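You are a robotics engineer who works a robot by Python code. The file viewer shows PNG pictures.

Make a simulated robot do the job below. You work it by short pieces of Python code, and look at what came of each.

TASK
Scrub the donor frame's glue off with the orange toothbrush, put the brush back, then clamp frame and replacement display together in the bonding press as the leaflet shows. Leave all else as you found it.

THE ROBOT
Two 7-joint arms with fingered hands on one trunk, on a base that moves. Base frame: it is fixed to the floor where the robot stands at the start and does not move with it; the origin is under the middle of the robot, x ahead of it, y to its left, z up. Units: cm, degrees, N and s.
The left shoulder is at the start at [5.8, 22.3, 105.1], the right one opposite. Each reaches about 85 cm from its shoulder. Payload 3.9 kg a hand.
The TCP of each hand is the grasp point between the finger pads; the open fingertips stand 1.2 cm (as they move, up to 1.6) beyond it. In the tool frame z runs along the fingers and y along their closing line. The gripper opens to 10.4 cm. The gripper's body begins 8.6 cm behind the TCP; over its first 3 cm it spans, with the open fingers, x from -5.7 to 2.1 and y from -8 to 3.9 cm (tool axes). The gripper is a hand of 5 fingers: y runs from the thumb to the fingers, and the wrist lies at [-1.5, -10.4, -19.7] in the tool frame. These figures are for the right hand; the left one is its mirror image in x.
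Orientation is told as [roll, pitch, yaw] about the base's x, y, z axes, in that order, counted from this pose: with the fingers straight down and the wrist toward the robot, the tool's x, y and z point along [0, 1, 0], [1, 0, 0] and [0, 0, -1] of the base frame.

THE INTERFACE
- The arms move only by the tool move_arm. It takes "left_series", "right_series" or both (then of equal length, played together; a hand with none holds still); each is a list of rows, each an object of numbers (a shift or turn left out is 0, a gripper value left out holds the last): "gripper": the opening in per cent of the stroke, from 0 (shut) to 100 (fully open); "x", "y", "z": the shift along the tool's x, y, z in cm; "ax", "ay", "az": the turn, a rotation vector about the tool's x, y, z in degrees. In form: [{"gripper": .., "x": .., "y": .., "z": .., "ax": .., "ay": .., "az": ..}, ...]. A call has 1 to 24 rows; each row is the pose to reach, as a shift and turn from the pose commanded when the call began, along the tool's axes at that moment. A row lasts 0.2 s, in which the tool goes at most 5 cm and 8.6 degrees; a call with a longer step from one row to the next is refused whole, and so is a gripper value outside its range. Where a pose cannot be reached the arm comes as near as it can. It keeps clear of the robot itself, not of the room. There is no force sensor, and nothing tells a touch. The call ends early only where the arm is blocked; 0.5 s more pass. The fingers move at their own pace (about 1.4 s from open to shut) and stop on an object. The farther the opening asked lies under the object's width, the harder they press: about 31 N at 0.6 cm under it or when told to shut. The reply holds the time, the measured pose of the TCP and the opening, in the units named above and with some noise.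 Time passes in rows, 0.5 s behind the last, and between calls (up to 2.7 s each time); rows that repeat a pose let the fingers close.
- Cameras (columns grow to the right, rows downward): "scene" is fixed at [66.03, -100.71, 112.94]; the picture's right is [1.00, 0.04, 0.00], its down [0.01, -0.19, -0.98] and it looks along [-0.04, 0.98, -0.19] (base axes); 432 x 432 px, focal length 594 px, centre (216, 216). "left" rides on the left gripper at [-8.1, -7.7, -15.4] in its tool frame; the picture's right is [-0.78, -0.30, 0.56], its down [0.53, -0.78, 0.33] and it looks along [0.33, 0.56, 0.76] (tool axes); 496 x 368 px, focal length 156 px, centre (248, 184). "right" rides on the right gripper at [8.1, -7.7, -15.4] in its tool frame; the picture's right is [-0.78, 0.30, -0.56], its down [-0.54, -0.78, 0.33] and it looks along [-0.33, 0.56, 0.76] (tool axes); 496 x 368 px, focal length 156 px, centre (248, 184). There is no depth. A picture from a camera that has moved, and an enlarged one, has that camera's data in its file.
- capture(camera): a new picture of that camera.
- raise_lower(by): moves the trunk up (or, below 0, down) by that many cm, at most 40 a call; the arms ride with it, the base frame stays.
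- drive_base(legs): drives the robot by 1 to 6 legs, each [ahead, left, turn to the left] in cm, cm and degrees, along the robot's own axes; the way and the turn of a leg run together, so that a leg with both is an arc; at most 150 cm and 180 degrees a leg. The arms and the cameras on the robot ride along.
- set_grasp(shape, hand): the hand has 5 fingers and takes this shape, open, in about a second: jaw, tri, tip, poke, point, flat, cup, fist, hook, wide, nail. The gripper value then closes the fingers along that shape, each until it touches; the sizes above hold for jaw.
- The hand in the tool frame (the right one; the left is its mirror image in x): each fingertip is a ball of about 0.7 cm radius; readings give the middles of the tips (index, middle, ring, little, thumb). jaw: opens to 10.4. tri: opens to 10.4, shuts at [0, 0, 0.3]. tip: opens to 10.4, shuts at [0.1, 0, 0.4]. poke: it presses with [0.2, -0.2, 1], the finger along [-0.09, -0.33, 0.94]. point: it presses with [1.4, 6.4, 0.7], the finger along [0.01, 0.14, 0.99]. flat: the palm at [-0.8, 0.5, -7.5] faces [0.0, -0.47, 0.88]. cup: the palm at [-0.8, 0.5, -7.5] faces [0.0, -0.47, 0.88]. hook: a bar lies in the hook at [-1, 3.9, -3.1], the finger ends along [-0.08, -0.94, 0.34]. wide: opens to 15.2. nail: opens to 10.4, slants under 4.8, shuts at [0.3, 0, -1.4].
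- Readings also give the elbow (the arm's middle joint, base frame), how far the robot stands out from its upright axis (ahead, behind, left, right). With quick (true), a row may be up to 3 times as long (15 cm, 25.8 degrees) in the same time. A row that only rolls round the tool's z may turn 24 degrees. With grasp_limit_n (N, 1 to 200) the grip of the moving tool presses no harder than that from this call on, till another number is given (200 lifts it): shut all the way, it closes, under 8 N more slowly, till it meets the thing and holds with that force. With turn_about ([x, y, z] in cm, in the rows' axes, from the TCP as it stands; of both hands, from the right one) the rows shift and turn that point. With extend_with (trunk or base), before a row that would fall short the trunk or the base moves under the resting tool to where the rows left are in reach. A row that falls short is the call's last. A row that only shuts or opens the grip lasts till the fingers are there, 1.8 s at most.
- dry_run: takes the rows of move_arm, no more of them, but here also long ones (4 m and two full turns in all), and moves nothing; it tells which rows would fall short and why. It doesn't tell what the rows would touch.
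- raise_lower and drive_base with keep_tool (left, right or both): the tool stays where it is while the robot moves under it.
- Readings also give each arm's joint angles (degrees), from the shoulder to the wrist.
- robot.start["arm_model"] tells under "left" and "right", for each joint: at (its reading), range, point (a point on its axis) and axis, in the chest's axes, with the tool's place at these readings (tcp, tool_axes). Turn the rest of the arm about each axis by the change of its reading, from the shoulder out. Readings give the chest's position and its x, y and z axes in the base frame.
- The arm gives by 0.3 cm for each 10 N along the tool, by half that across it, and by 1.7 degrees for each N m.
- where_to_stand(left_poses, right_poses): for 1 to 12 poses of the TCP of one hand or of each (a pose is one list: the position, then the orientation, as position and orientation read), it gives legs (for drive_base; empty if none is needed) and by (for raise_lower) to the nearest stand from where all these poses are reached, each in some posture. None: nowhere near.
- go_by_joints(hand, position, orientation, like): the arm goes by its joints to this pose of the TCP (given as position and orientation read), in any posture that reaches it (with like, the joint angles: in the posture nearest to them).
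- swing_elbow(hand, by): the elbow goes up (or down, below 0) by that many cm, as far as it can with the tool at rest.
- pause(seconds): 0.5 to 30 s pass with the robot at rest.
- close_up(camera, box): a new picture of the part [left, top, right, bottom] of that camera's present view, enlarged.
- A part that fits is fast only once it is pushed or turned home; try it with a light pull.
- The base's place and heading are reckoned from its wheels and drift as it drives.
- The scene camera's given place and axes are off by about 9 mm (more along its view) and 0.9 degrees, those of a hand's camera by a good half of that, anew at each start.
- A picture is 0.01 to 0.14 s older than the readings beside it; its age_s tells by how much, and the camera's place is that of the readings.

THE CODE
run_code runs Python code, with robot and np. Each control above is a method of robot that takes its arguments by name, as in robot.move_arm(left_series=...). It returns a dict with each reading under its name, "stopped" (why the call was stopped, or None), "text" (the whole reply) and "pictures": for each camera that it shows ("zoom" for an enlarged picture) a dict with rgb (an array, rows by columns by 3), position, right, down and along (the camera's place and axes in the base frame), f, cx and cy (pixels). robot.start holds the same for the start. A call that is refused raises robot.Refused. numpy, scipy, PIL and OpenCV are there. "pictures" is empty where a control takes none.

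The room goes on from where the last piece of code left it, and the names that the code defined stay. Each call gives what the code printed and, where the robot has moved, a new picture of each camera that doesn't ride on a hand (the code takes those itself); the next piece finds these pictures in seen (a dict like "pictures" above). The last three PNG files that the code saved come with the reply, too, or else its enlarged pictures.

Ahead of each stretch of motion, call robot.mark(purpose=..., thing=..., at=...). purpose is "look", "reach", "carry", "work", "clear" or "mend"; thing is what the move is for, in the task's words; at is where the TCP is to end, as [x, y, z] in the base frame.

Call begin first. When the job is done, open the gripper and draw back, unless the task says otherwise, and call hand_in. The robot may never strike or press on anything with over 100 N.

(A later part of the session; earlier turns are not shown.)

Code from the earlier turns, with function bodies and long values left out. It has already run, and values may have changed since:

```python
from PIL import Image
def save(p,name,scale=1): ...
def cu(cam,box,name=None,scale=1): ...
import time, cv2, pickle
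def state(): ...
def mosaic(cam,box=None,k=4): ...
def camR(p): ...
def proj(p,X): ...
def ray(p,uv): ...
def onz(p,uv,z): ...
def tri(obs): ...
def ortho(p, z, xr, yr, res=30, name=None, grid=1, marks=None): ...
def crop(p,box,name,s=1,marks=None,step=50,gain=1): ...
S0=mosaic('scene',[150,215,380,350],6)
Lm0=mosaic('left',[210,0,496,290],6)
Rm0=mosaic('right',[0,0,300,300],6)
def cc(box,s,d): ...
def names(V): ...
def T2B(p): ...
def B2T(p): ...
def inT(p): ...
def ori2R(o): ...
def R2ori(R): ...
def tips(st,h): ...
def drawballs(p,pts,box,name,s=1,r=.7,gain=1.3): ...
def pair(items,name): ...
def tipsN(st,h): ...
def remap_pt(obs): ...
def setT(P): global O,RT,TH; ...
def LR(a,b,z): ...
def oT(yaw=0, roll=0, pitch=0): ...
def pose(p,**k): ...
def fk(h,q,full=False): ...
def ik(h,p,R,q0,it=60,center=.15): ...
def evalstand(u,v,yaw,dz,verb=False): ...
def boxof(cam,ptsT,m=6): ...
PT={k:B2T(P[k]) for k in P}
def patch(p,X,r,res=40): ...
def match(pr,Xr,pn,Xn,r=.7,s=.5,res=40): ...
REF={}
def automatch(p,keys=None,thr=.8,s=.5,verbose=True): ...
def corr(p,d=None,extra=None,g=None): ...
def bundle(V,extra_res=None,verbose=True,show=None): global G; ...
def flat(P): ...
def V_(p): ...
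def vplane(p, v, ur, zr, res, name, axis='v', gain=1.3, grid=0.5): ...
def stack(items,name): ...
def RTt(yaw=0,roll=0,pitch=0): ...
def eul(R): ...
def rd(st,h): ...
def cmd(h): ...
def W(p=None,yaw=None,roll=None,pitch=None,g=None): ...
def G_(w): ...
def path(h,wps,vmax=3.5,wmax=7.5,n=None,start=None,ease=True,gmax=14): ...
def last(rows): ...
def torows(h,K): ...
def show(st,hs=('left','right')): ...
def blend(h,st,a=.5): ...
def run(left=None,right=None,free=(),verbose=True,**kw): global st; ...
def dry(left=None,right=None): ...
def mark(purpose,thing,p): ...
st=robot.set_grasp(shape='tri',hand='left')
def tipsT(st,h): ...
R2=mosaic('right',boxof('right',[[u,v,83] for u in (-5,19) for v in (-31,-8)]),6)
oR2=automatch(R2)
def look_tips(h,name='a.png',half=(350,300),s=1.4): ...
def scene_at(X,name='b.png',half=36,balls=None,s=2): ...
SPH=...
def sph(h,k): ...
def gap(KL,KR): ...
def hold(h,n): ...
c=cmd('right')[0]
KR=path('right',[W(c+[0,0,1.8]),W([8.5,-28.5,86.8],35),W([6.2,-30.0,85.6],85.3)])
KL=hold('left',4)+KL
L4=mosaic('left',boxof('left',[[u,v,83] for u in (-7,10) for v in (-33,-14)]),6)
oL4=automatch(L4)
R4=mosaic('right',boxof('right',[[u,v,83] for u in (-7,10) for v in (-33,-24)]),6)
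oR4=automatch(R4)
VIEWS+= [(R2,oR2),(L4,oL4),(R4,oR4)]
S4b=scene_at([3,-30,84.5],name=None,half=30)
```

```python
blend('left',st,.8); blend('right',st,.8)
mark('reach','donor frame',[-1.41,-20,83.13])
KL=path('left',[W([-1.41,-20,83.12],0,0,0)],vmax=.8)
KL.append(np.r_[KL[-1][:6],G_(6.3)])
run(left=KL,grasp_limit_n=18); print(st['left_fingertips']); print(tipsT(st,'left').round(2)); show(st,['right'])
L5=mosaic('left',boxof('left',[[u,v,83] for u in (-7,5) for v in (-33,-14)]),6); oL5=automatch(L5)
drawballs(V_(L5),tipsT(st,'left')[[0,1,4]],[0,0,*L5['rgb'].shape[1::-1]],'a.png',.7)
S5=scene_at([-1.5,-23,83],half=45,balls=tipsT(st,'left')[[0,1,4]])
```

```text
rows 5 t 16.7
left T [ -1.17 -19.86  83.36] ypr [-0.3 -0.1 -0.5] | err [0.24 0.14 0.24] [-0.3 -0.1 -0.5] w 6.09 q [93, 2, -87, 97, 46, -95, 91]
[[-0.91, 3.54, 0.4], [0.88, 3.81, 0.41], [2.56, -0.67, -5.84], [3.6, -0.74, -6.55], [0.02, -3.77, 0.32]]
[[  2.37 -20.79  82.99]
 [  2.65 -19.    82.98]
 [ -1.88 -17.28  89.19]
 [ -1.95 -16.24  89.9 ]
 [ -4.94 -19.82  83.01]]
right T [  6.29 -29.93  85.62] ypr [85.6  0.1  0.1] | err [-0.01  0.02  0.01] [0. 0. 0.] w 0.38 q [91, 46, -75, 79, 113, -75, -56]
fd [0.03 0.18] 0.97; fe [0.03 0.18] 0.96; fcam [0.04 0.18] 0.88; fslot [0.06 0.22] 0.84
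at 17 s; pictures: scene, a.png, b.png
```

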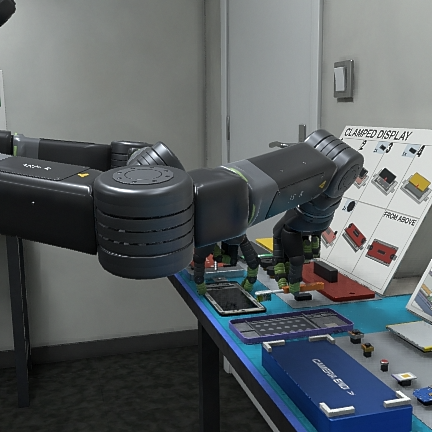

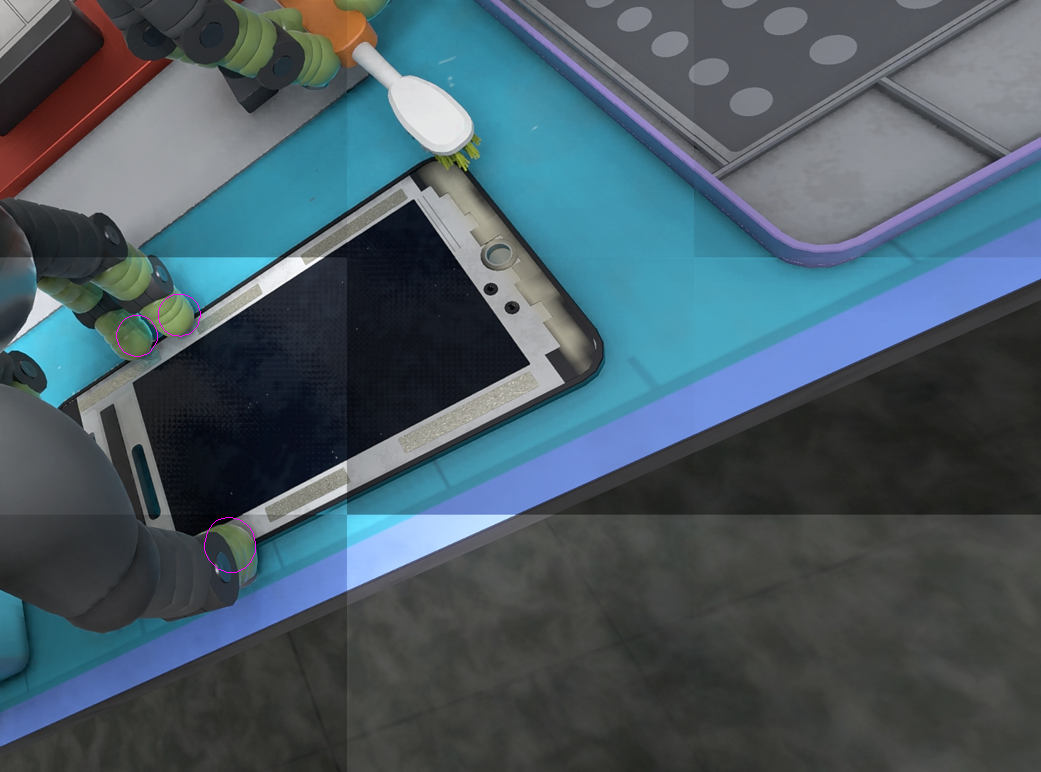

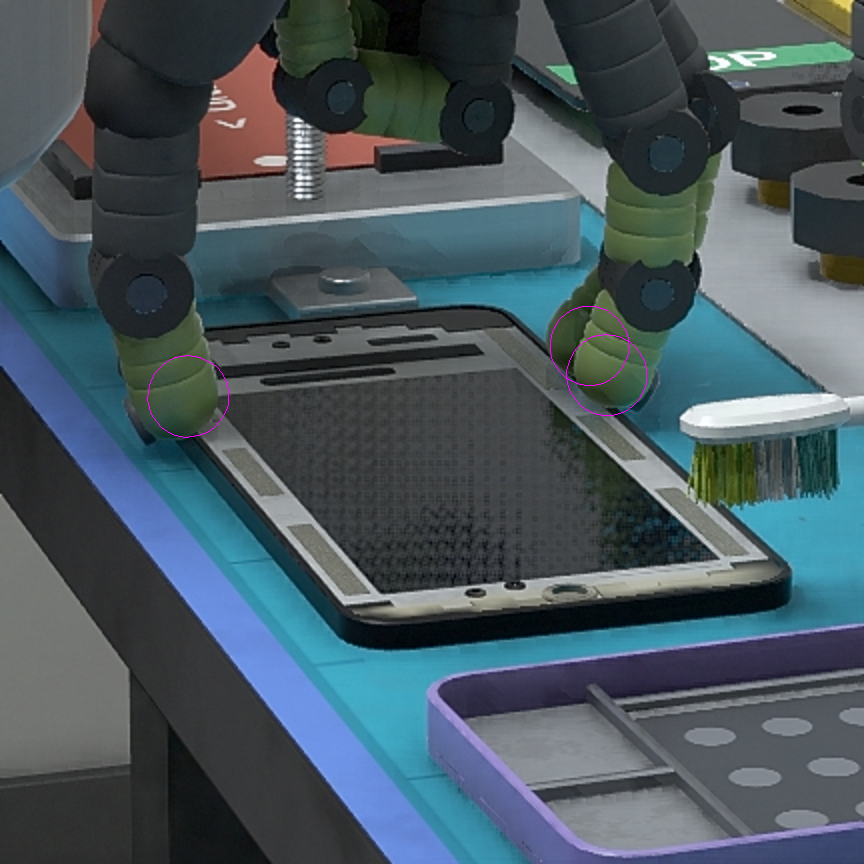

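```python
_=automatch(S5,['fd','fe','fcam','fa','fb'],.7)
print(st['right_fingertips'],st['right_width'])
def glue_view(name='a.png',cam='left'):
    M=mosaic(cam,boxof(cam,[[u,v,82.5] for u in (-5.5,2.6) for v in (-31,-28.5)],2),6)
    im=ortho(V_(M),82.47,[-5.7,2.9],[-31.3,-28.3],110)
    Image.fromarray(np.ascontiguousarray(np.rot90(im,-1))).save(name); return M
M0=glue_view('/tmp/w/g0.bmp'); M0r=glue_view('/tmp/w/g0r.bmp','right'); stack(['/tmp/w/g0.bmp','/tmp/w/g0r.bmp'],'a.png')
R5=look_tips('right','b.png')
```

```text
fa [ 0.11 -0.05] 0.91; fb [ 0.12 -0.04] 0.93; fd [ 0.05 -0.03] 0.86; fe [ 0.05 -0.05] 0.85; fcam [ 0.05 -0.03] 0.71
[[0.9, 0.68, 0.41], [-0.87, 1.04, 0.4], [-2.53, -0.4, -6.57], [-3.81, -0.46, -7.07], [-0.22, -1.29, 0.15]] 0.38
at 17 s; pictures: a.png, b.png
```

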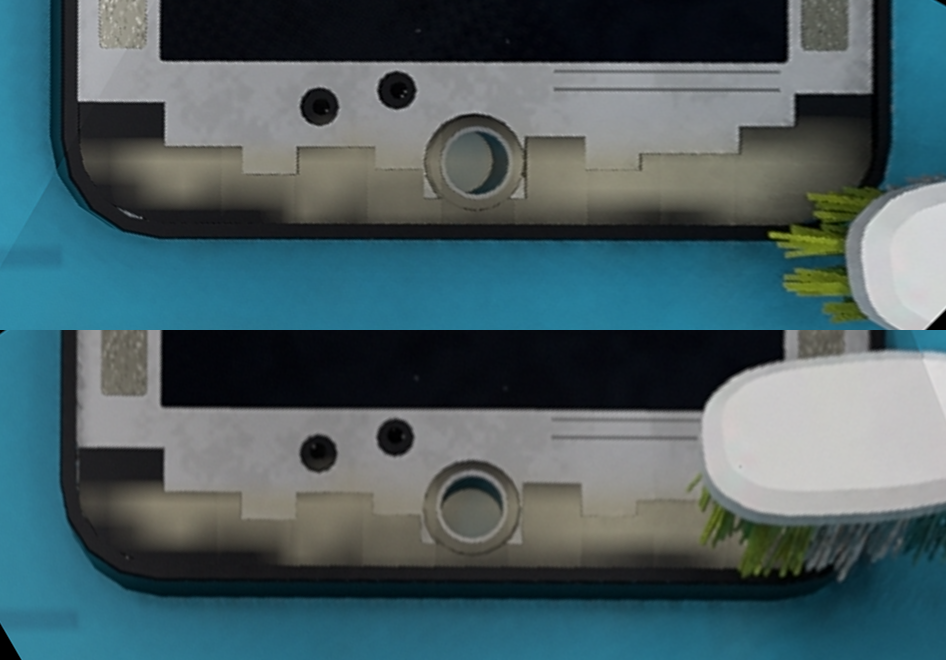

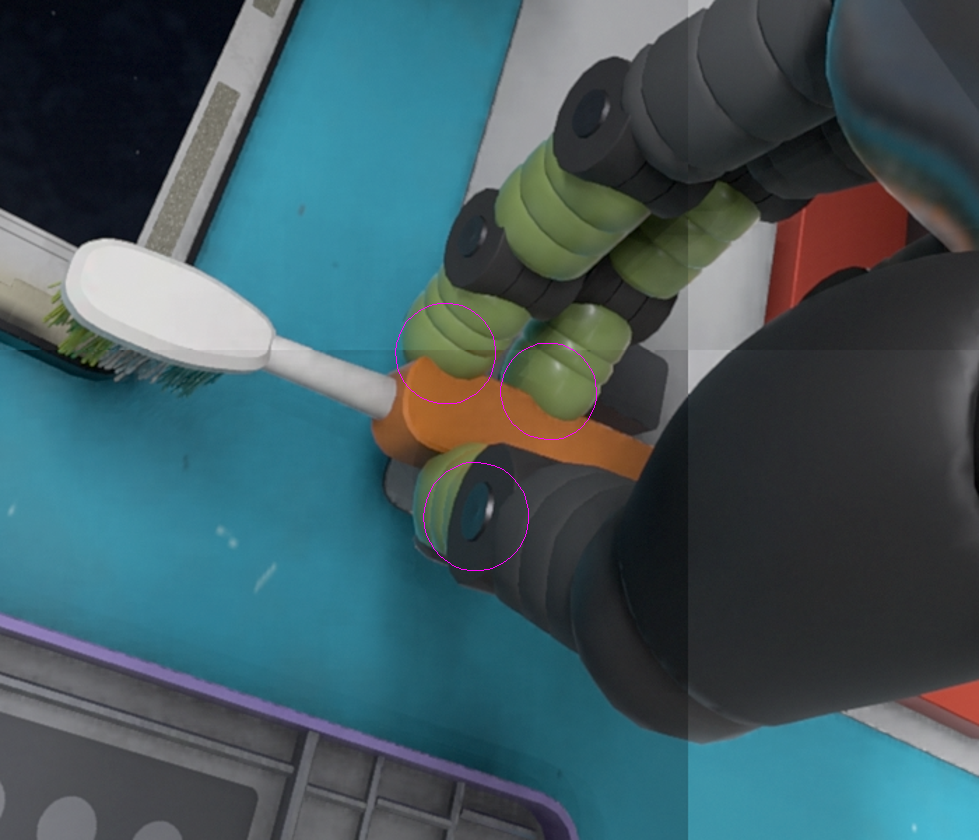

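```python
def head_pose(z0,name=None):
    # white head's outline from both hand cameras
    out=[]
    p,R=rd(st,'right'); c=p+R@np.array([4.7,0,.5])
    for cam in ('left','right'):
        M=mosaic(cam,boxof(cam,[c+[a,b,0] for a in (-3,3) for b in (-2,2)],2),6); q=V_(M)
        im=ortho(q,z0,[c[0]-3,c[0]+5],[c[1]-2.5,c[1]+2.5],60,'/tmp/w/h_%s.bmp'%cam,1); out.append(M)
    if name: pair(['/tmp/w/h_left.bmp','/tmp/w/h_right.bmp'],name)
    return out
_=head_pose(85.05,'a.png')
S5b=scene_at([3,-30,84.5],name=None,half=30); vplane(V_(S5b),-30.3,[-1,7.5],[82,86.5],110,'b.png')
```

```text
at 17 s; pictures: a.png, b.png
```

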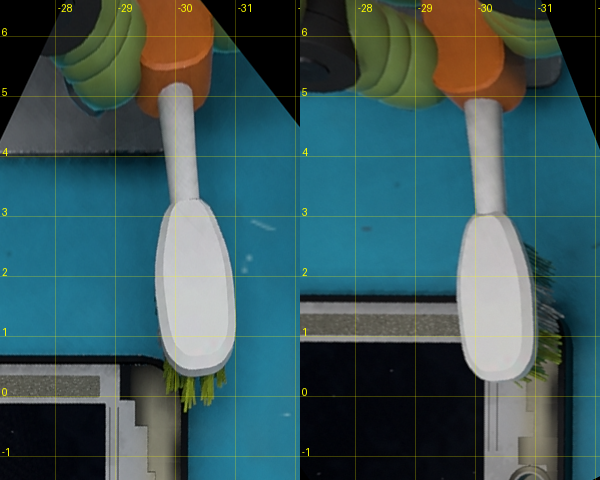

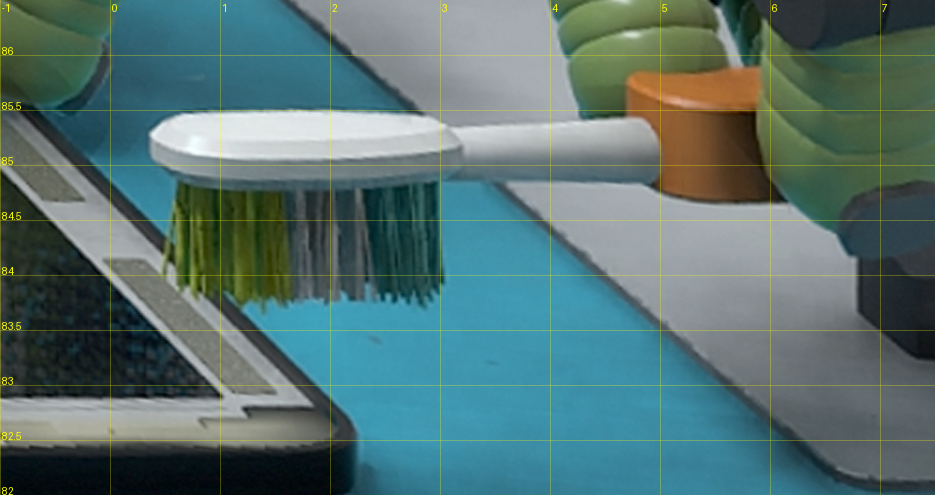

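```python
mark('work','glue on the donor frame',[5.8,-30.0,84.15])
def strokes(us,v,z,yaw=86,step=2.0,pitch=0):
    K=[]; p=cmd('right')[0]
    for a,b in zip(us[:-1],us[1:]):
        n=max(2,int(np.ceil(abs(b-a)/step)))
        for i in range(1,n+1): K.append(np.r_[a+(b-a)*(1-np.cos(np.pi*i/n))/2,v,z,yaw,0,pitch,0])
    return K
KR=path('right',[W([5.6,-30.0,84.15],86,0,0)],vmax=.7)+strokes([5.6,.7,5.8,.7,5.8],-30.0,84.15,step=1.4)
run(right=KR,grasp_limit_n=22); print(st['right_fingertips']); show(st,['left'])
M1=glue_view('/tmp/w/g1.bmp'); stack(['/tmp/w/g0.bmp','/tmp/w/g1.bmp'],'a.png')
S6=scene_at([2,-30,83.5],name=None,half=30); vplane(V_(S6),-30.3,[-2,7.5],[81.5,85.5],110,'b.png')
_=head_pose(83.8,'c.png')
```

```text
rows 20 t 21.2
right T [  5.64 -29.8   84.28] ypr [86.   0.1 -0. ] | err [-0.16  0.2   0.13] [-0.   0.1 -0. ] w 0.54 q [89, 48, -75, 80, 112, -74, -56]
[[0.92, 0.82, 0.4], [-0.99, 0.97, 0.37], [-2.53, -0.4, -6.57], [-3.81, -0.46, -7.07], [0.02, -1.27, 0.29]]
left T [ -1.15 -19.87  83.38] ypr [-0.3 -0.1 -0.5] | err [0.26 0.13 0.26] [-0.3 -0.1 -0.5] w 5.88 q [93, 2, -87, 97, 46, -95, 91]
at 21 s; pictures: scene, a.png, b.png, c.png
```

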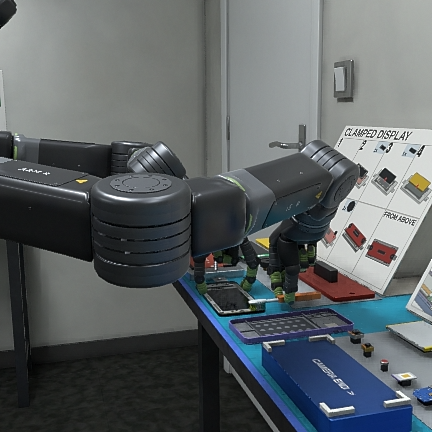

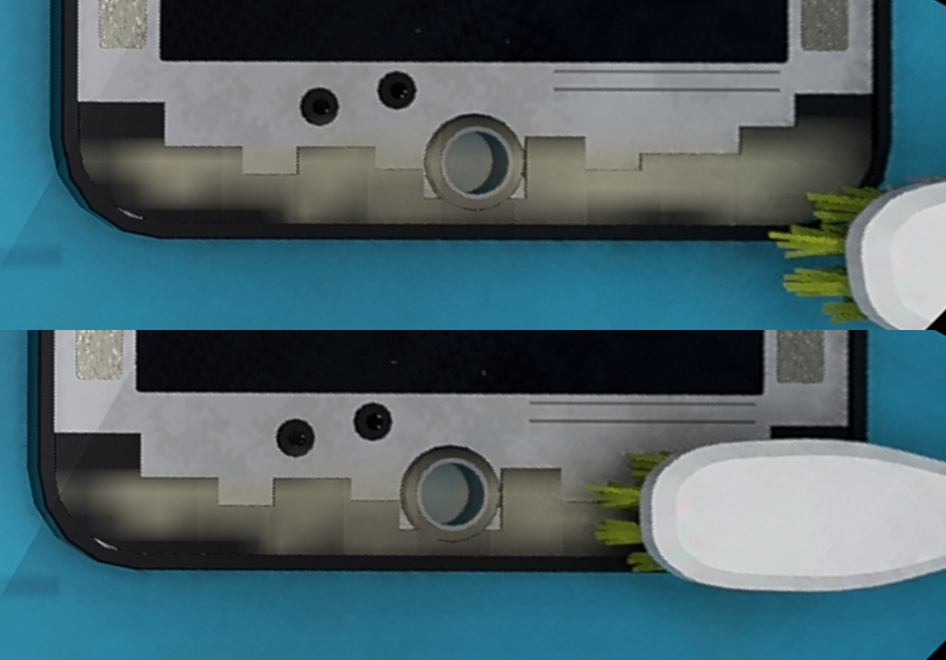

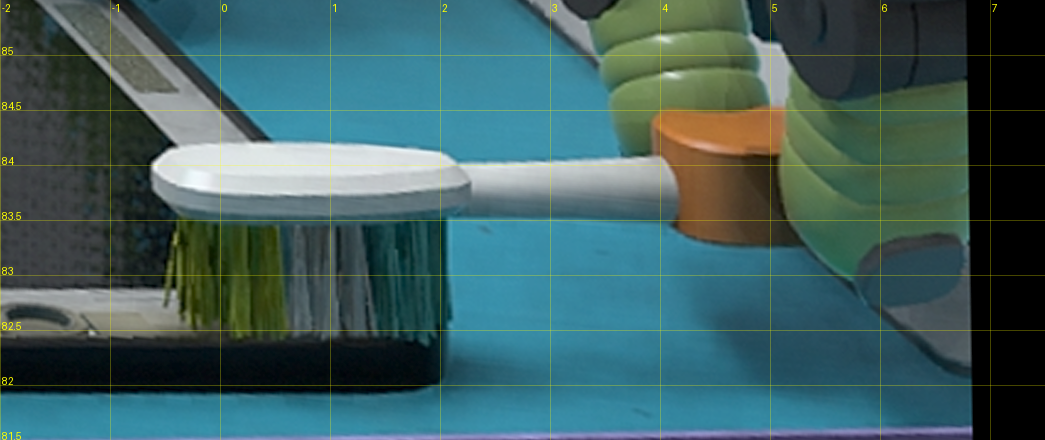

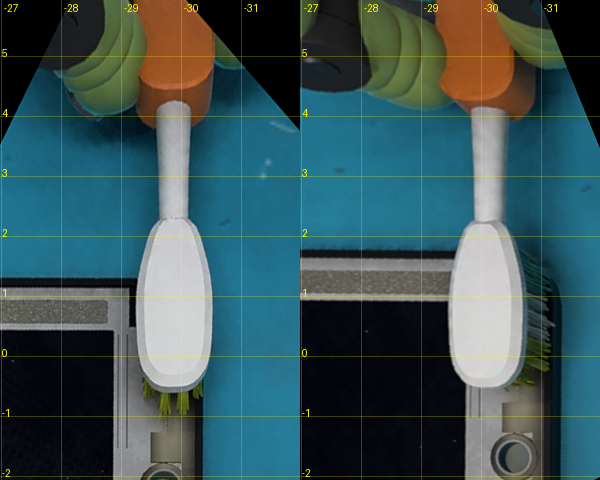

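```python
def glue_prof(M,verbose=True):
    q=V_(M); d=[]
    for k in ('fd','fe'):
        X,sc=match(REF[k][0],REF[k][1],q,PT[k],REF[k][2],.9)
        if X is not None and sc>.8: d.append(X-PT[k])
    d=np.mean(d,0)
    im=ortho(q,82.47,[-5.5+d[0],2.7+d[0]],[-31+d[1],-28.5+d[1]],100).astype(float)
    im=np.rot90(im,-1)  # cols: u ascending, rows: v descending
    ref=im[70:95,110:190].mean((0,1))
    prof=[(im[150:175,int((u+5.5)*100)-15:int((u+5.5)*100)+15].mean((0,1))/ref)[0] for u in np.arange(-4.7,2.1,.5)]
    if verbose: print('shift',d.round(2),np.round(prof,2))
    return np.clip(im/ref*150,0,255).astype(np.uint8)
GL=[glue_prof(M0),glue_prof(M1)]
Image.fromarray(np.vstack(GL)).save('a.png')
```

```text
shift [0.04 0.19 0.  ] [0.37 0.83 0.73 0.79 0.85 0.79 0.71 0.56 0.91 0.96 0.91 0.87 0.74 0.47]
shift [-0.18  0.17  0.  ] [0.35 0.78 0.69 0.74 0.75 0.72 0.64 0.49 0.79 0.58 0.66 1.4  1.4  1.4 ]
at 21 s; pictures: a.png
```

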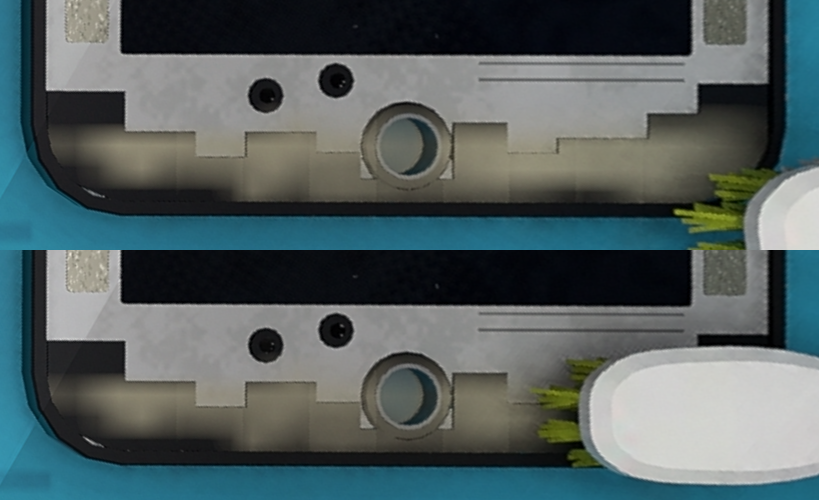

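```python
mark('work','glue on the donor frame',[6.7,-30.15,83.9])
KR=strokes([5.8,-.2,6.7,-.2,6.7,-.2,6.7],-30.15,83.9,step=1.8)
run(right=KR); print(st['right_fingertips']); show(st,['left'])
M2=glue_view('/tmp/w/g1.bmp'); GL.append(glue_prof(M2)); Image.fromarray(np.vstack(GL)).save('a.png')
S6=scene_at([2,-30,83.5],name=None,half=30); vplane(V_(S6),-30.3,[-2,7.5],[81.5,85.5],110,'b.png')
```

```text
rows 24 t 26.5
right T [  6.45 -30.08  83.89] ypr [86.   0.1 -0. ] | err [-0.25  0.07 -0.01] [-0.   0.1 -0. ] w 0.45 q [89, 46, -75, 78, 112, -75, -58]
[[0.86, 0.64, 0.31], [-0.88, 0.89, 0.39], [-2.53, -0.4, -6.57], [-3.81, -0.46, -7.07], [-0.06, -1.54, 0.31]]
left T [ -1.13 -19.85  83.38] ypr [-0.2  0.1 -0.5] | err [0.28 0.15 0.26] [-0.2  0.1 -0.5] w 5.87 q [93, 2, -87, 97, 46, -95, 91]
shift [0.24 0.07 0.  ] [0.4  0.76 0.7  0.76 0.71 0.67 0.63 0.48 0.79 0.8  0.51 0.45 1.16 1.3 ]
at 27 s; pictures: scene, a.png, b.png
```

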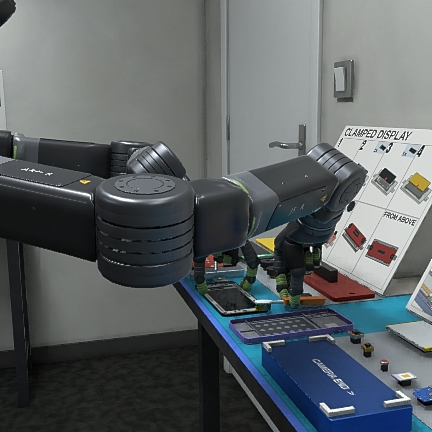

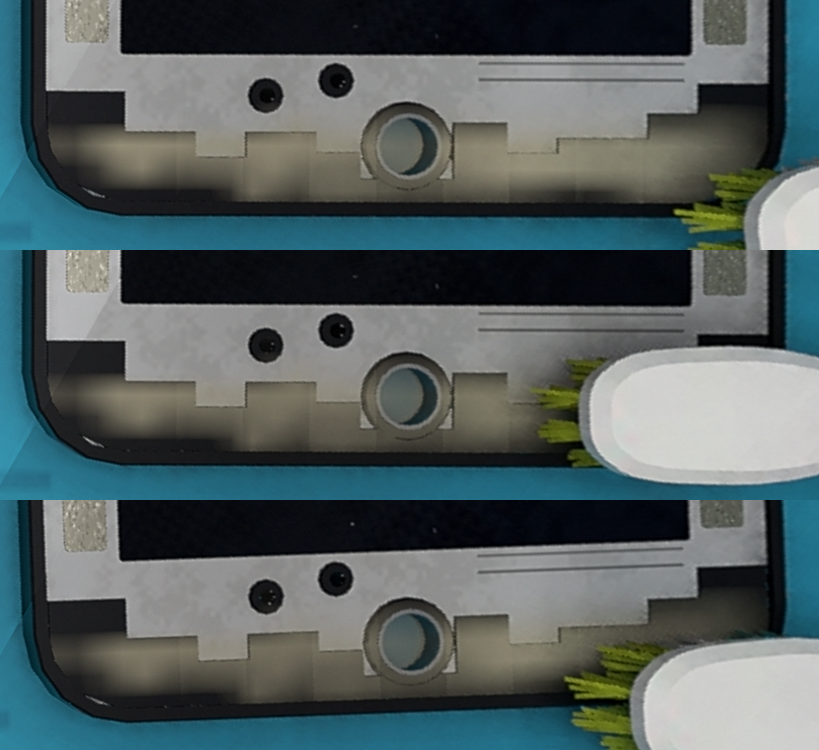

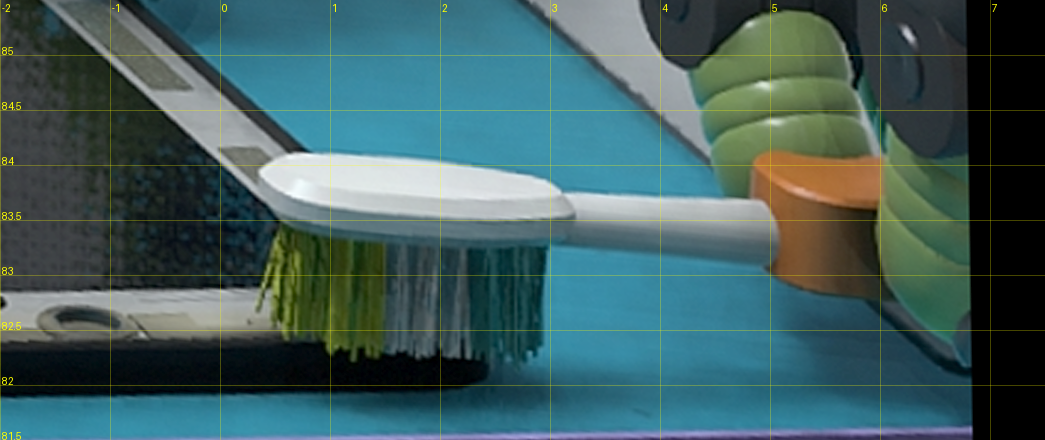

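```python
def glue_img(M):
    return np.ascontiguousarray(np.rot90(ortho(V_(M),82.47,[-6,3.2],[-31.4,-27],100),-1))
GREF=glue_img(M0)
def glue_al(M,verbose=True):
    im=glue_img(M); a=GREF.mean(2).astype(np.float32); b=im.mean(2).astype(np.float32)
    mask=np.zeros(a.shape,np.uint8); mask[60:250,60:620]=1
    sc=cv2.matchTemplate(b,a[160:275,260:440],cv2.TM_CCOEFF_NORMED); i,j=np.unravel_index(sc.argmax(),sc.shape)
    Wm=np.array([[1,0,j-260],[0,1,i-160]],np.float32)
    try:
        mk=cv2.warpAffine(mask,Wm,(a.shape[1],a.shape[0]))
        _,Wm=cv2.findTransformECC(a,b,Wm,cv2.MOTION_EUCLIDEAN,(3,100,1e-5),mk,5)
    except Exception as e: print('ecc',e)
    o=cv2.warpAffine(im,Wm,(a.shape[1],a.shape[0]),flags=cv2.INTER_LINEAR|cv2.WARP_INVERSE_MAP).astype(float)
    ref=o[215:245,170:260].mean((0,1)); o=o/ref*150
    c=Wm@np.array([460,300,1.])-[460,300]
    if verbose: print('shift u,v',(c*[.01,-.01]).round(2),'rot',round(float(-np.degrees(np.arctan2(Wm[1,0],Wm[0,0]))),1))
    return o
def gtable(o):
    for r in (275,295,315,332): print(np.round([o[r-4:r+4,c-12:c+12,0].mean() for c in range(130,810,45)]).astype(int))
A0=glue_al(M0);A1=glue_al(M1);A2=glue_al(M2)
for A in (A0,A1,A2): gtable(A); print()
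Image.fromarray(np.clip(np.vstack([A0[200:380],A1[200:380],A2[200:380],128+2*(A1-A0)[200:380],128+2*(A2-A0)[200:380]]),0,255).astype(np.uint8)).save('a.png')
_=head_pose(83.7,'c.png')
```

```text
shift u,v [ 0. -0.] rot -0.0
shift u,v [-0.22 -0.02] rot -0.1
shift u,v [ 0.24 -0.07] rot 2.3
[ 84 144 141 156 135 141 152 111  89 144 162 141 137 128 103  52]
[ 51 125 119 116 133 125 122 109 101 145 156 148 140 131  94  46]
[ 32  68  65  69 116  98 111  96  96 118 115 100 104 109  67  75]
[24 28 25 26 63 51 65 57 55 64 54 34 46 61 30 88]

[ 80 137 134 155 119 127 150  98  79 126 107 100 217 221 220 218]
[ 50 118 113 110 116 111 111  97  91 127  98  48 222 222 221 220]
[ 33  65  61  64 104  87  99  85  81 102  76  98 217 222 222 220]
[ 27  29  26  25  56  45  58  47  47  53  38  32 207 222 222 219]

[ 75 127 127 155 115 120 157  95  79 134 160 113  91  80  72  43]
[ 48 112 107 105 113 108 109  94  94 137 143 111  88  65 159 188]
[ 31  62  59  62  99  85  98  81  84 110 101  61  61 193 221 223]
[ 27  27  25  24  55  45  58  49  49  58  45  63  98 219 223 223]
at 27 s; pictures: a.png, c.png
```

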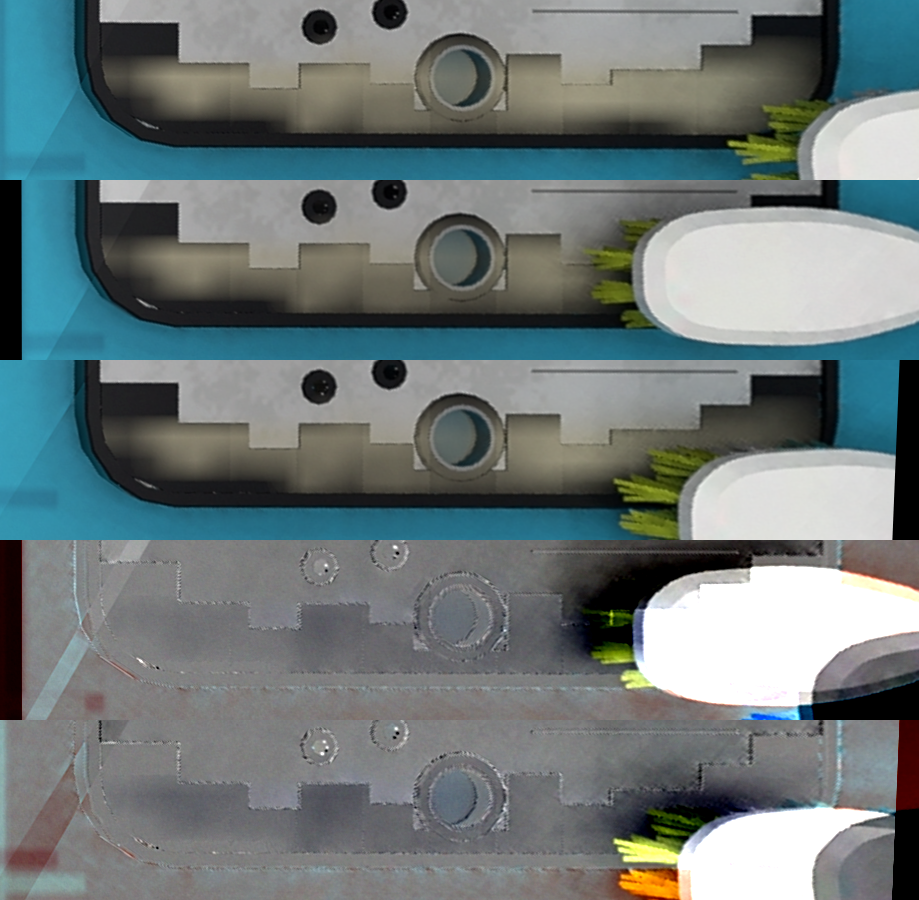

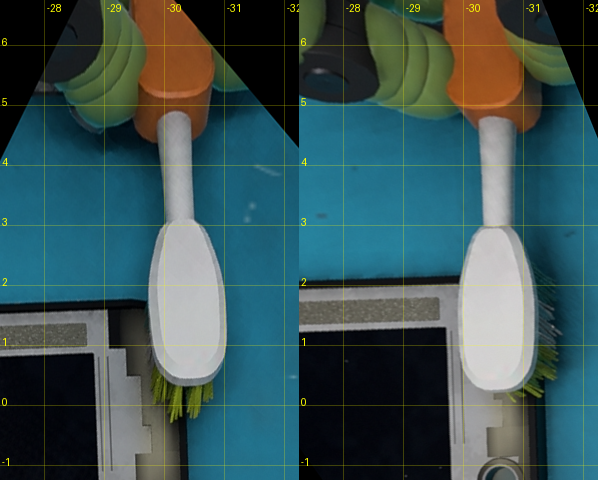

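```python
mark('work','glue on the donor frame',[6.5,-29.7,84.25])
KR=path('right',[W([6.2,-29.7,84.25],86,0,-6)],vmax=.5,wmax=4,ease=False)+strokes([6.2,.2,6.5,.2,6.5],-29.7,84.25,step=1.4,pitch=-6)
run(right=KR); print(st['right_fingertips']); show(st,['left'])
M3=glue_view('/tmp/w/g1.bmp'); A3=glue_al(M3); gtable(A3)
Image.fromarray(np.clip(np.vstack([A0[200:380],A2[200:380],A3[200:380],128+2*(A3-A2)[200:380]]),0,255).astype(np.uint8)).save('a.png')
S6=scene_at([2,-30,83.5],name=None,half=30); vplane(V_(S6),-30.3,[-2,7.5],[81.5,85.5],110,'b.png')
```

```text
rows 22 t 31.3
right T [  6.47 -29.63  84.26] ypr [86.   0.2 -6. ] | err [-0.03  0.07  0.01] [-0.   0.2 -0. ] w 0.44 q [89, 49, -75, 84, 109, -69, -57]
[[0.82, 0.65, 0.31], [-0.88, 0.89, 0.39], [-2.53, -0.4, -6.57], [-3.81, -0.46, -7.07], [-0.07, -1.38, 0.36]]
left T [ -1.18 -19.89  83.33] ypr [-0.2 -0.1 -0.2] | err [0.23 0.11 0.21] [-0.2 -0.1 -0.2] w 6.18 q [93, 2, -87, 97, 47, -95, 91]
shift u,v [-0.59 -0.41] rot -0.9
[ 73 122 121 154 111 114 149  88  79 121 153 125 123  73  68 204]
[ 46 105 100 101 109  99 102  88  94 120 130 131 126  74 115 212]
[ 36  59  55  58  97  80  90  75  76  94  90  83  93  71 103 213]
[ 29  31  28  27  48  41  46  40  39  45  38  28  38  42  80 209]
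at 31 s; pictures: scene, a.png, b.png
```

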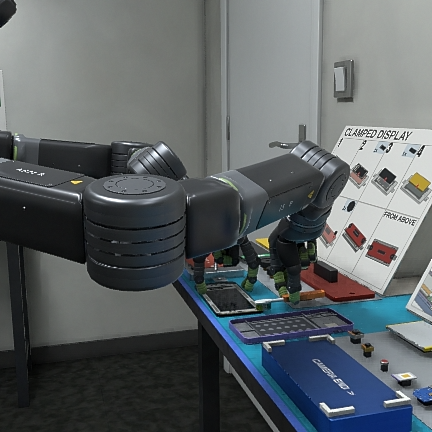

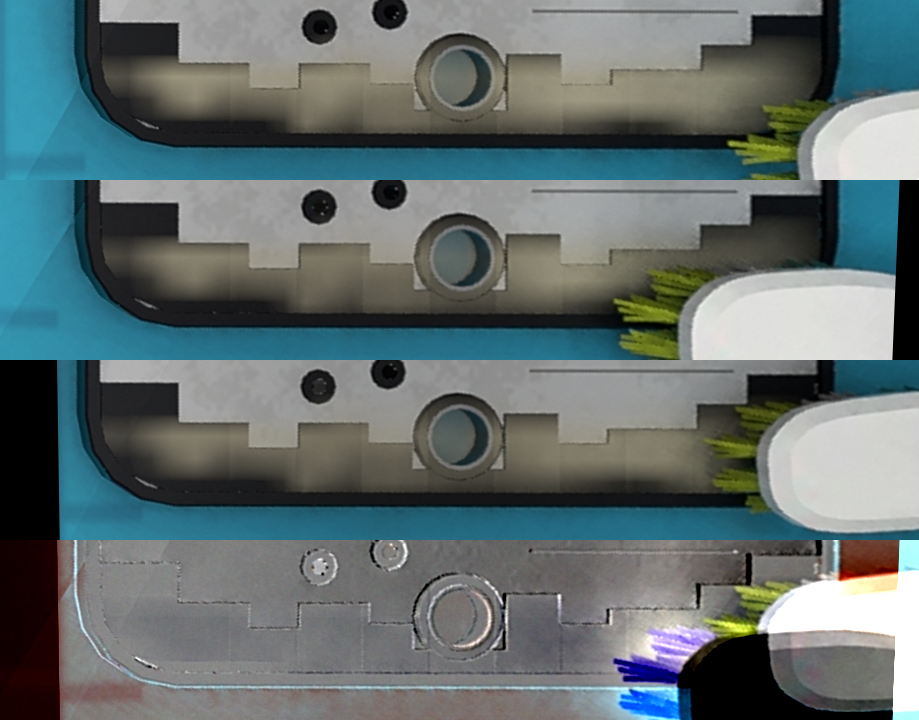

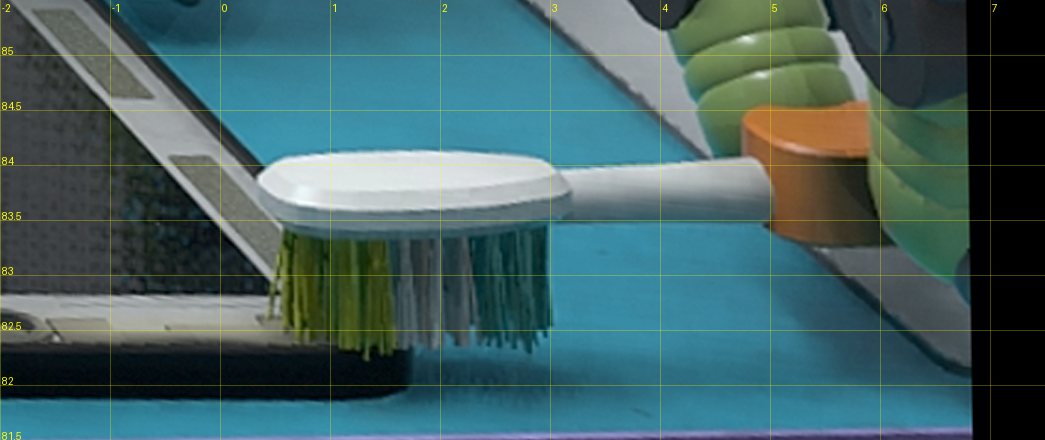

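```python
tt=tipsT(st,'left'); print(tt.round(2),st['left_fingertips'])
Sa=scene_at(tt[4],name=None,half=18); Sb=scene_at(tt[0],name=None,half=18)
vplane(V_(Sa),tt[4][1],[-7.2,-3.2],[81.5,85],130,'/tmp/w/1.bmp',gain=1.8); vplane(V_(Sb),tt[0][1],[.5,4.5],[81.5,85],130,'/tmp/w/2.bmp',gain=1.8); pair(['/tmp/w/1.bmp','/tmp/w/2.bmp'],'a.png')
R6=mosaic('right',boxof('right',[[u,v,83] for u in (-7,5) for v in (-31,-14)]),6)
drawballs(V_(R6),tt[[0,1,4]],[0,0,*R6['rgb'].shape[1::-1]],'b.png',.9)
L6=mosaic('left',boxof('left',[[u,v,83] for u in (-7,5) for v in (-33,-14)]),6); _=ortho(V_(L6),82.47,[-8,4],[-32,-13],55,'c.png',1,marks=tt[[0,1,4]])
```

```text
[[  2.67 -20.82  82.89]
 [  2.64 -18.98  82.93]
 [ -1.9  -17.41  88.85]
 [ -1.98 -16.24  89.5 ]
 [ -5.02 -19.93  83.01]] [[-0.92, 3.85, 0.46], [0.92, 3.81, 0.41], [2.46, -0.71, -5.53], [3.63, -0.79, -6.18], [-0.06, -3.84, 0.31]]
Traceback (most recent call last):
  File "code41", line 7, in <module>
    L6=mosaic('left',boxof('left',[[u,v,83] for u in (-7,5) for v in (-33,-14)]),6); _=ortho(V_(L6),82.47,[-8,4],[-32,-13],55,'c.png',1,marks=tt[[0,1,4]])
                                                                                       ~~~~~^^^^^^^^^^^^^^^^^^^^^^^^^^^^^^^^^^^^^^^^^^^^^^^^^^^^^^^^^^^^^^
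  File "code7", line 47, in ortho
    for m in (marks or []):
              ^^^^^^^^^^^
ValueError: The truth value of an array with more than one element is ambiguous. Use a.any() or a.all()
at 31 s; pictures: a.png, b.png
```

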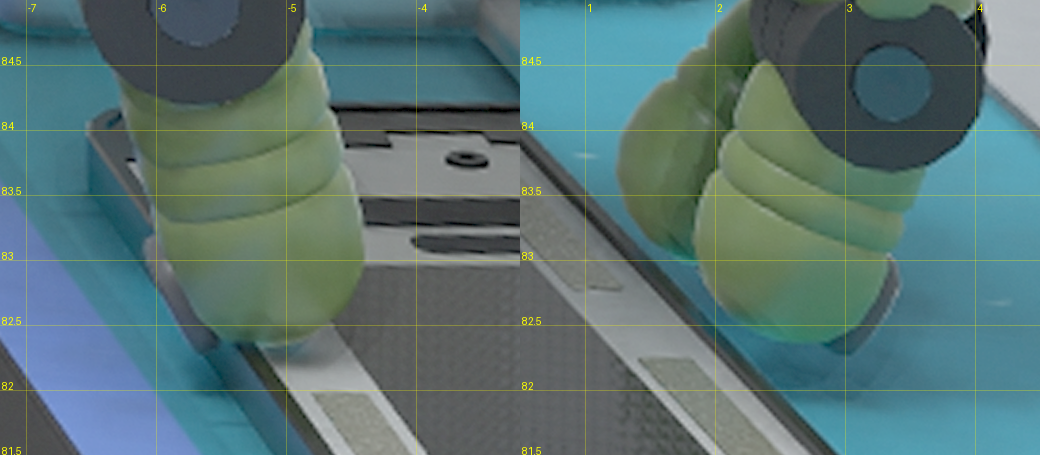

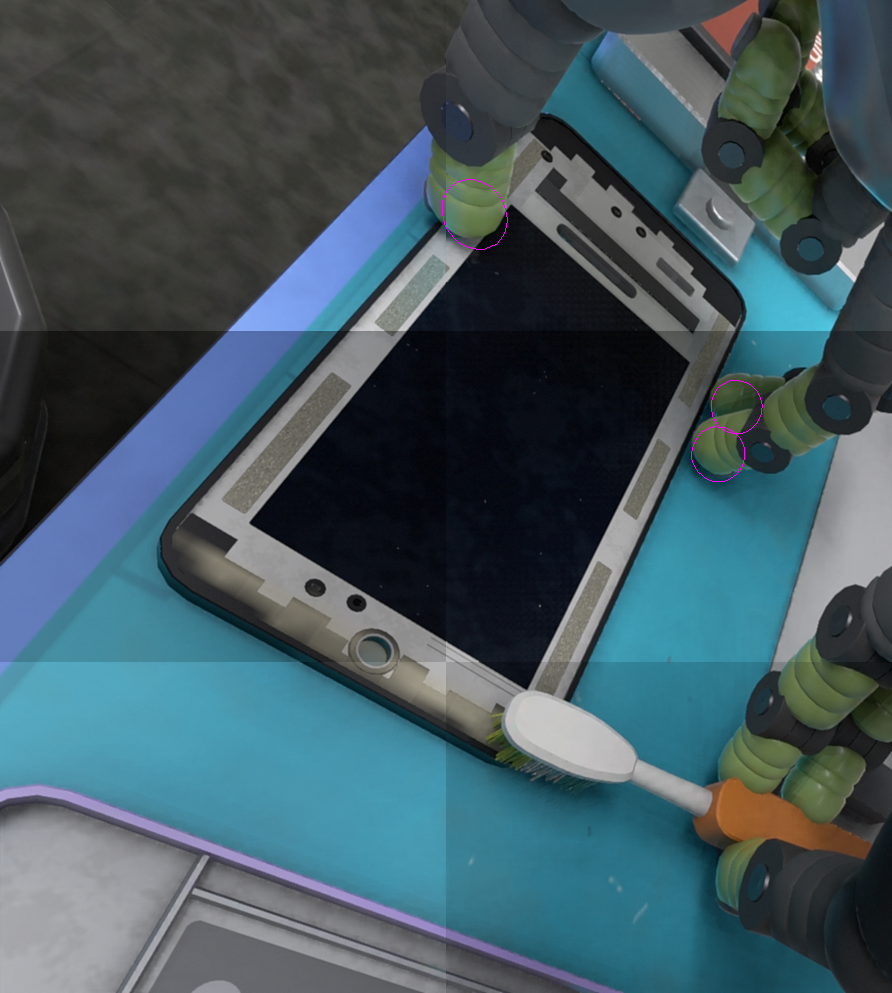

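```python
L6=mosaic('left',boxof('left',[[u,v,83] for u in (-7,5) for v in (-33,-14)]),6); _=ortho(V_(L6),82.47,[-8,4],[-32,-13],55,'a.png',1,marks=list(tt[[0,1,4]]))
_=ortho(V_(R6),82.47,[-8,4],[-32,-13],55,'b.png',1,marks=list(tt[[0,1,4]]))
```

```text
at 31 s; pictures: a.png, b.png
```

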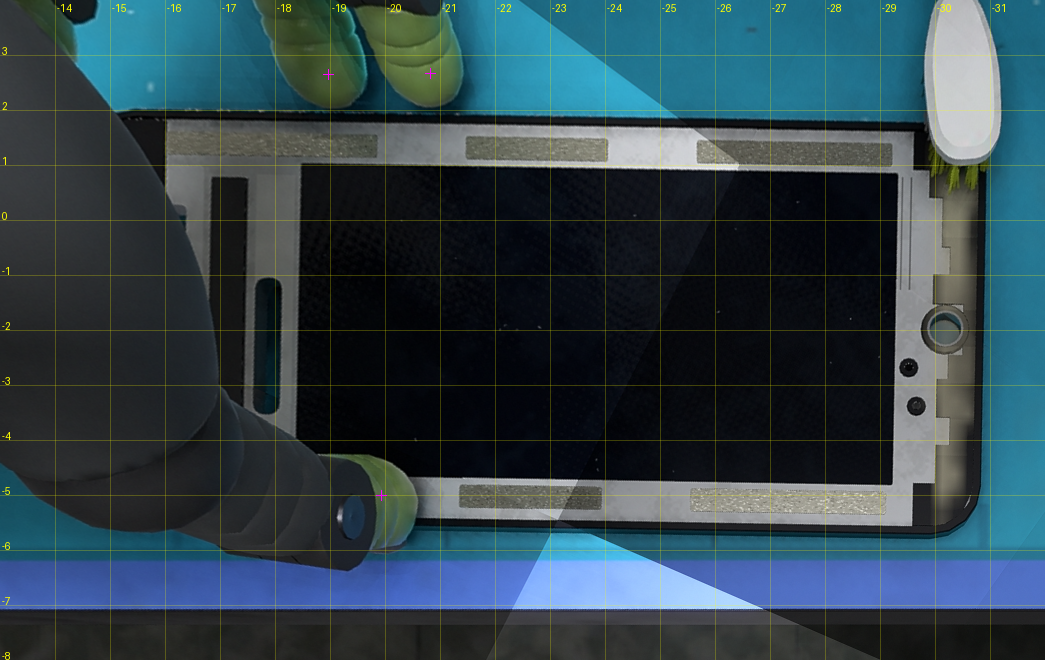

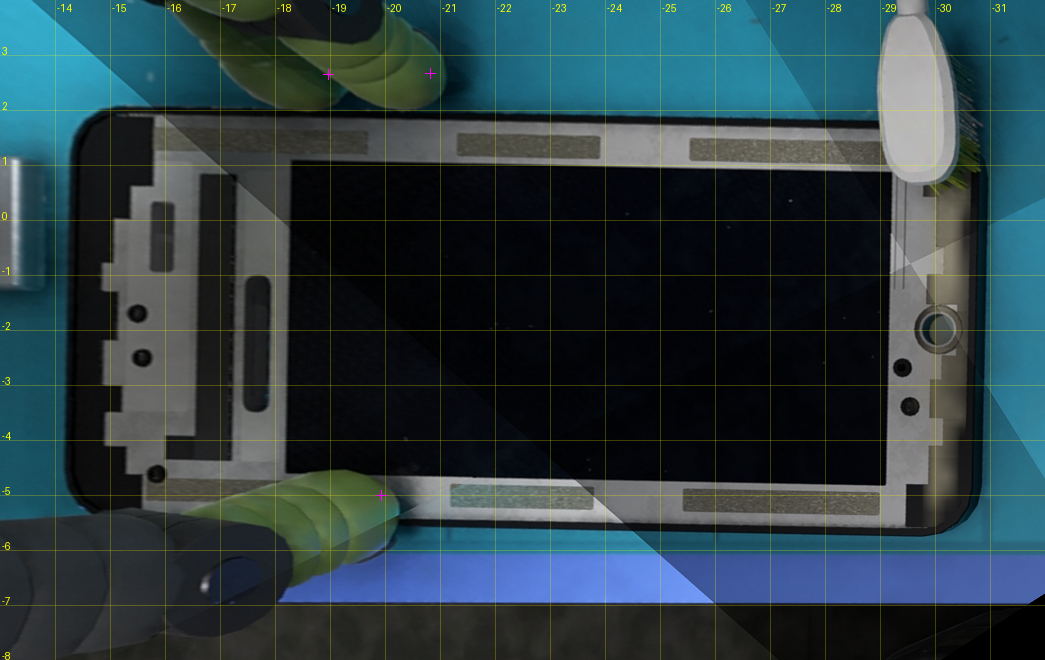

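```python
mark('mend','donor frame',[-1.8,-20.3,82.95])
KL=path('left',[W([-1.6,-20.1,83.6],g=G_(7.4)),W([-1.95,-20.4,83.45],-.7,0,.6,g=G_(8.6)),W([-1.97,-20.4,82.75])],vmax=.6,gmax=12)
run(left=KL); tt=tipsT(st,'left'); print(tt.round(2),st['left_fingertips'])
def finger_view(name='a.png'):
    tt=tipsT(st,'left')
    Sa=scene_at(tt[4],name=None,half=18); Sb=scene_at(tt[0],name=None,half=18); z=tt[0][2]
    vplane(V_(Sa),tt[4][1],[tt[4][0]-2,tt[4][0]+2],[z-1.5,z+2],130,'/tmp/w/1.bmp',gain=1.8); vplane(V_(Sb),tt[0][1],[tt[0][0]-2,tt[0][0]+2],[z-1.5,z+2],130,'/tmp/w/2.bmp',gain=1.8); pair(['/tmp/w/1.bmp','/tmp/w/2.bmp'],name)
finger_view()
```

```text
rows 5 t 32.7
left T [ -1.89 -20.42  83.27] ypr [-0.8 -0.2 -0.2] | err [ 0.08 -0.02  0.52] [-0.1 -0.2 -0.8] w 8.46 q [93, 2, -87, 98, 46, -95, 91]
[[  3.14 -21.32  82.92]
 [  3.   -19.64  83.06]
 [ -2.58 -17.93  88.79]
 [ -2.65 -16.76  89.43]
 [ -7.03 -20.29  82.89]] [[-0.83, 5.04, 0.37], [0.85, 4.88, 0.22], [2.46, -0.71, -5.53], [3.63, -0.79, -6.18], [0.06, -5.14, 0.36]]
at 33 s; pictures: scene, a.png
```

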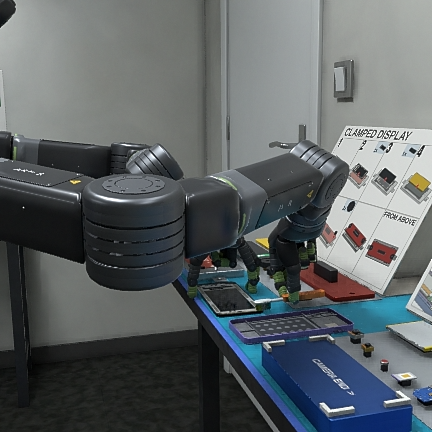

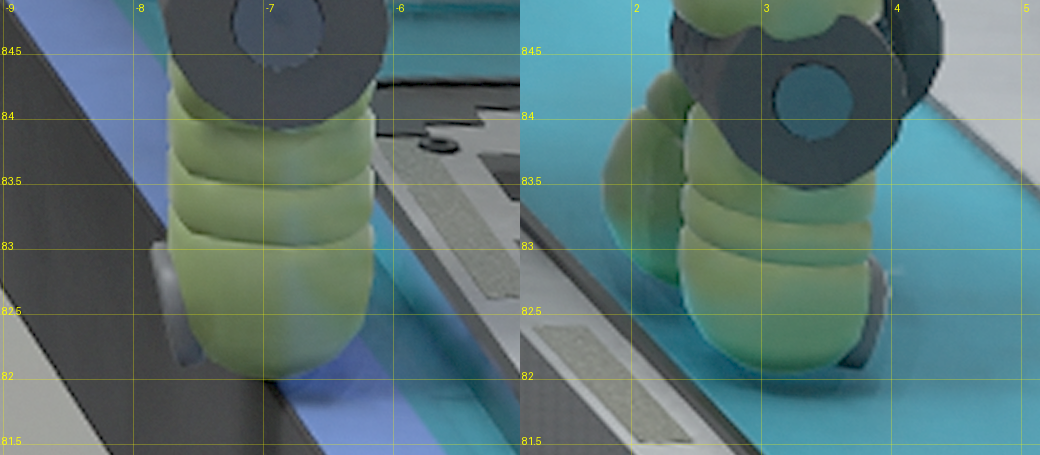

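```python
KL=hold('left',1); KL[0]=np.r_[KL[0][:6],G_(6.8)]
run(left=KL,grasp_limit_n=16); tt=tipsT(st,'left'); print(tt.round(2),st['left_fingertips'])
finger_view()
L7=mosaic('left',boxof('left',[[u,v,83] for u in (-7,5) for v in (-33,-14)]),6); _=ortho(V_(L7),82.47,[-8,4],[-32,-13],55,'b.png',1,marks=list(tt[[0,1,4]]))
```

```text
rows 1 t 33.9
left T [ -1.73 -20.38  83.14] ypr [-0.8 -0.2 -0.3] | err [0.24 0.02 0.39] [-0.1 -0.2 -0.9] w 7.39 q [93, 2, -87, 98, 46, -95, 91]
[[  2.61 -21.26  82.8 ]
 [  3.08 -19.56  82.77]
 [ -2.43 -17.89  88.66]
 [ -2.5  -16.72  89.3 ]
 [ -6.15 -20.29  82.82]] [[-0.82, 4.35, 0.37], [0.89, 4.8, 0.39], [2.46, -0.71, -5.53], [3.63, -0.79, -6.18], [0.03, -4.42, 0.3]]
at 34 s; pictures: scene, a.png, b.png
```

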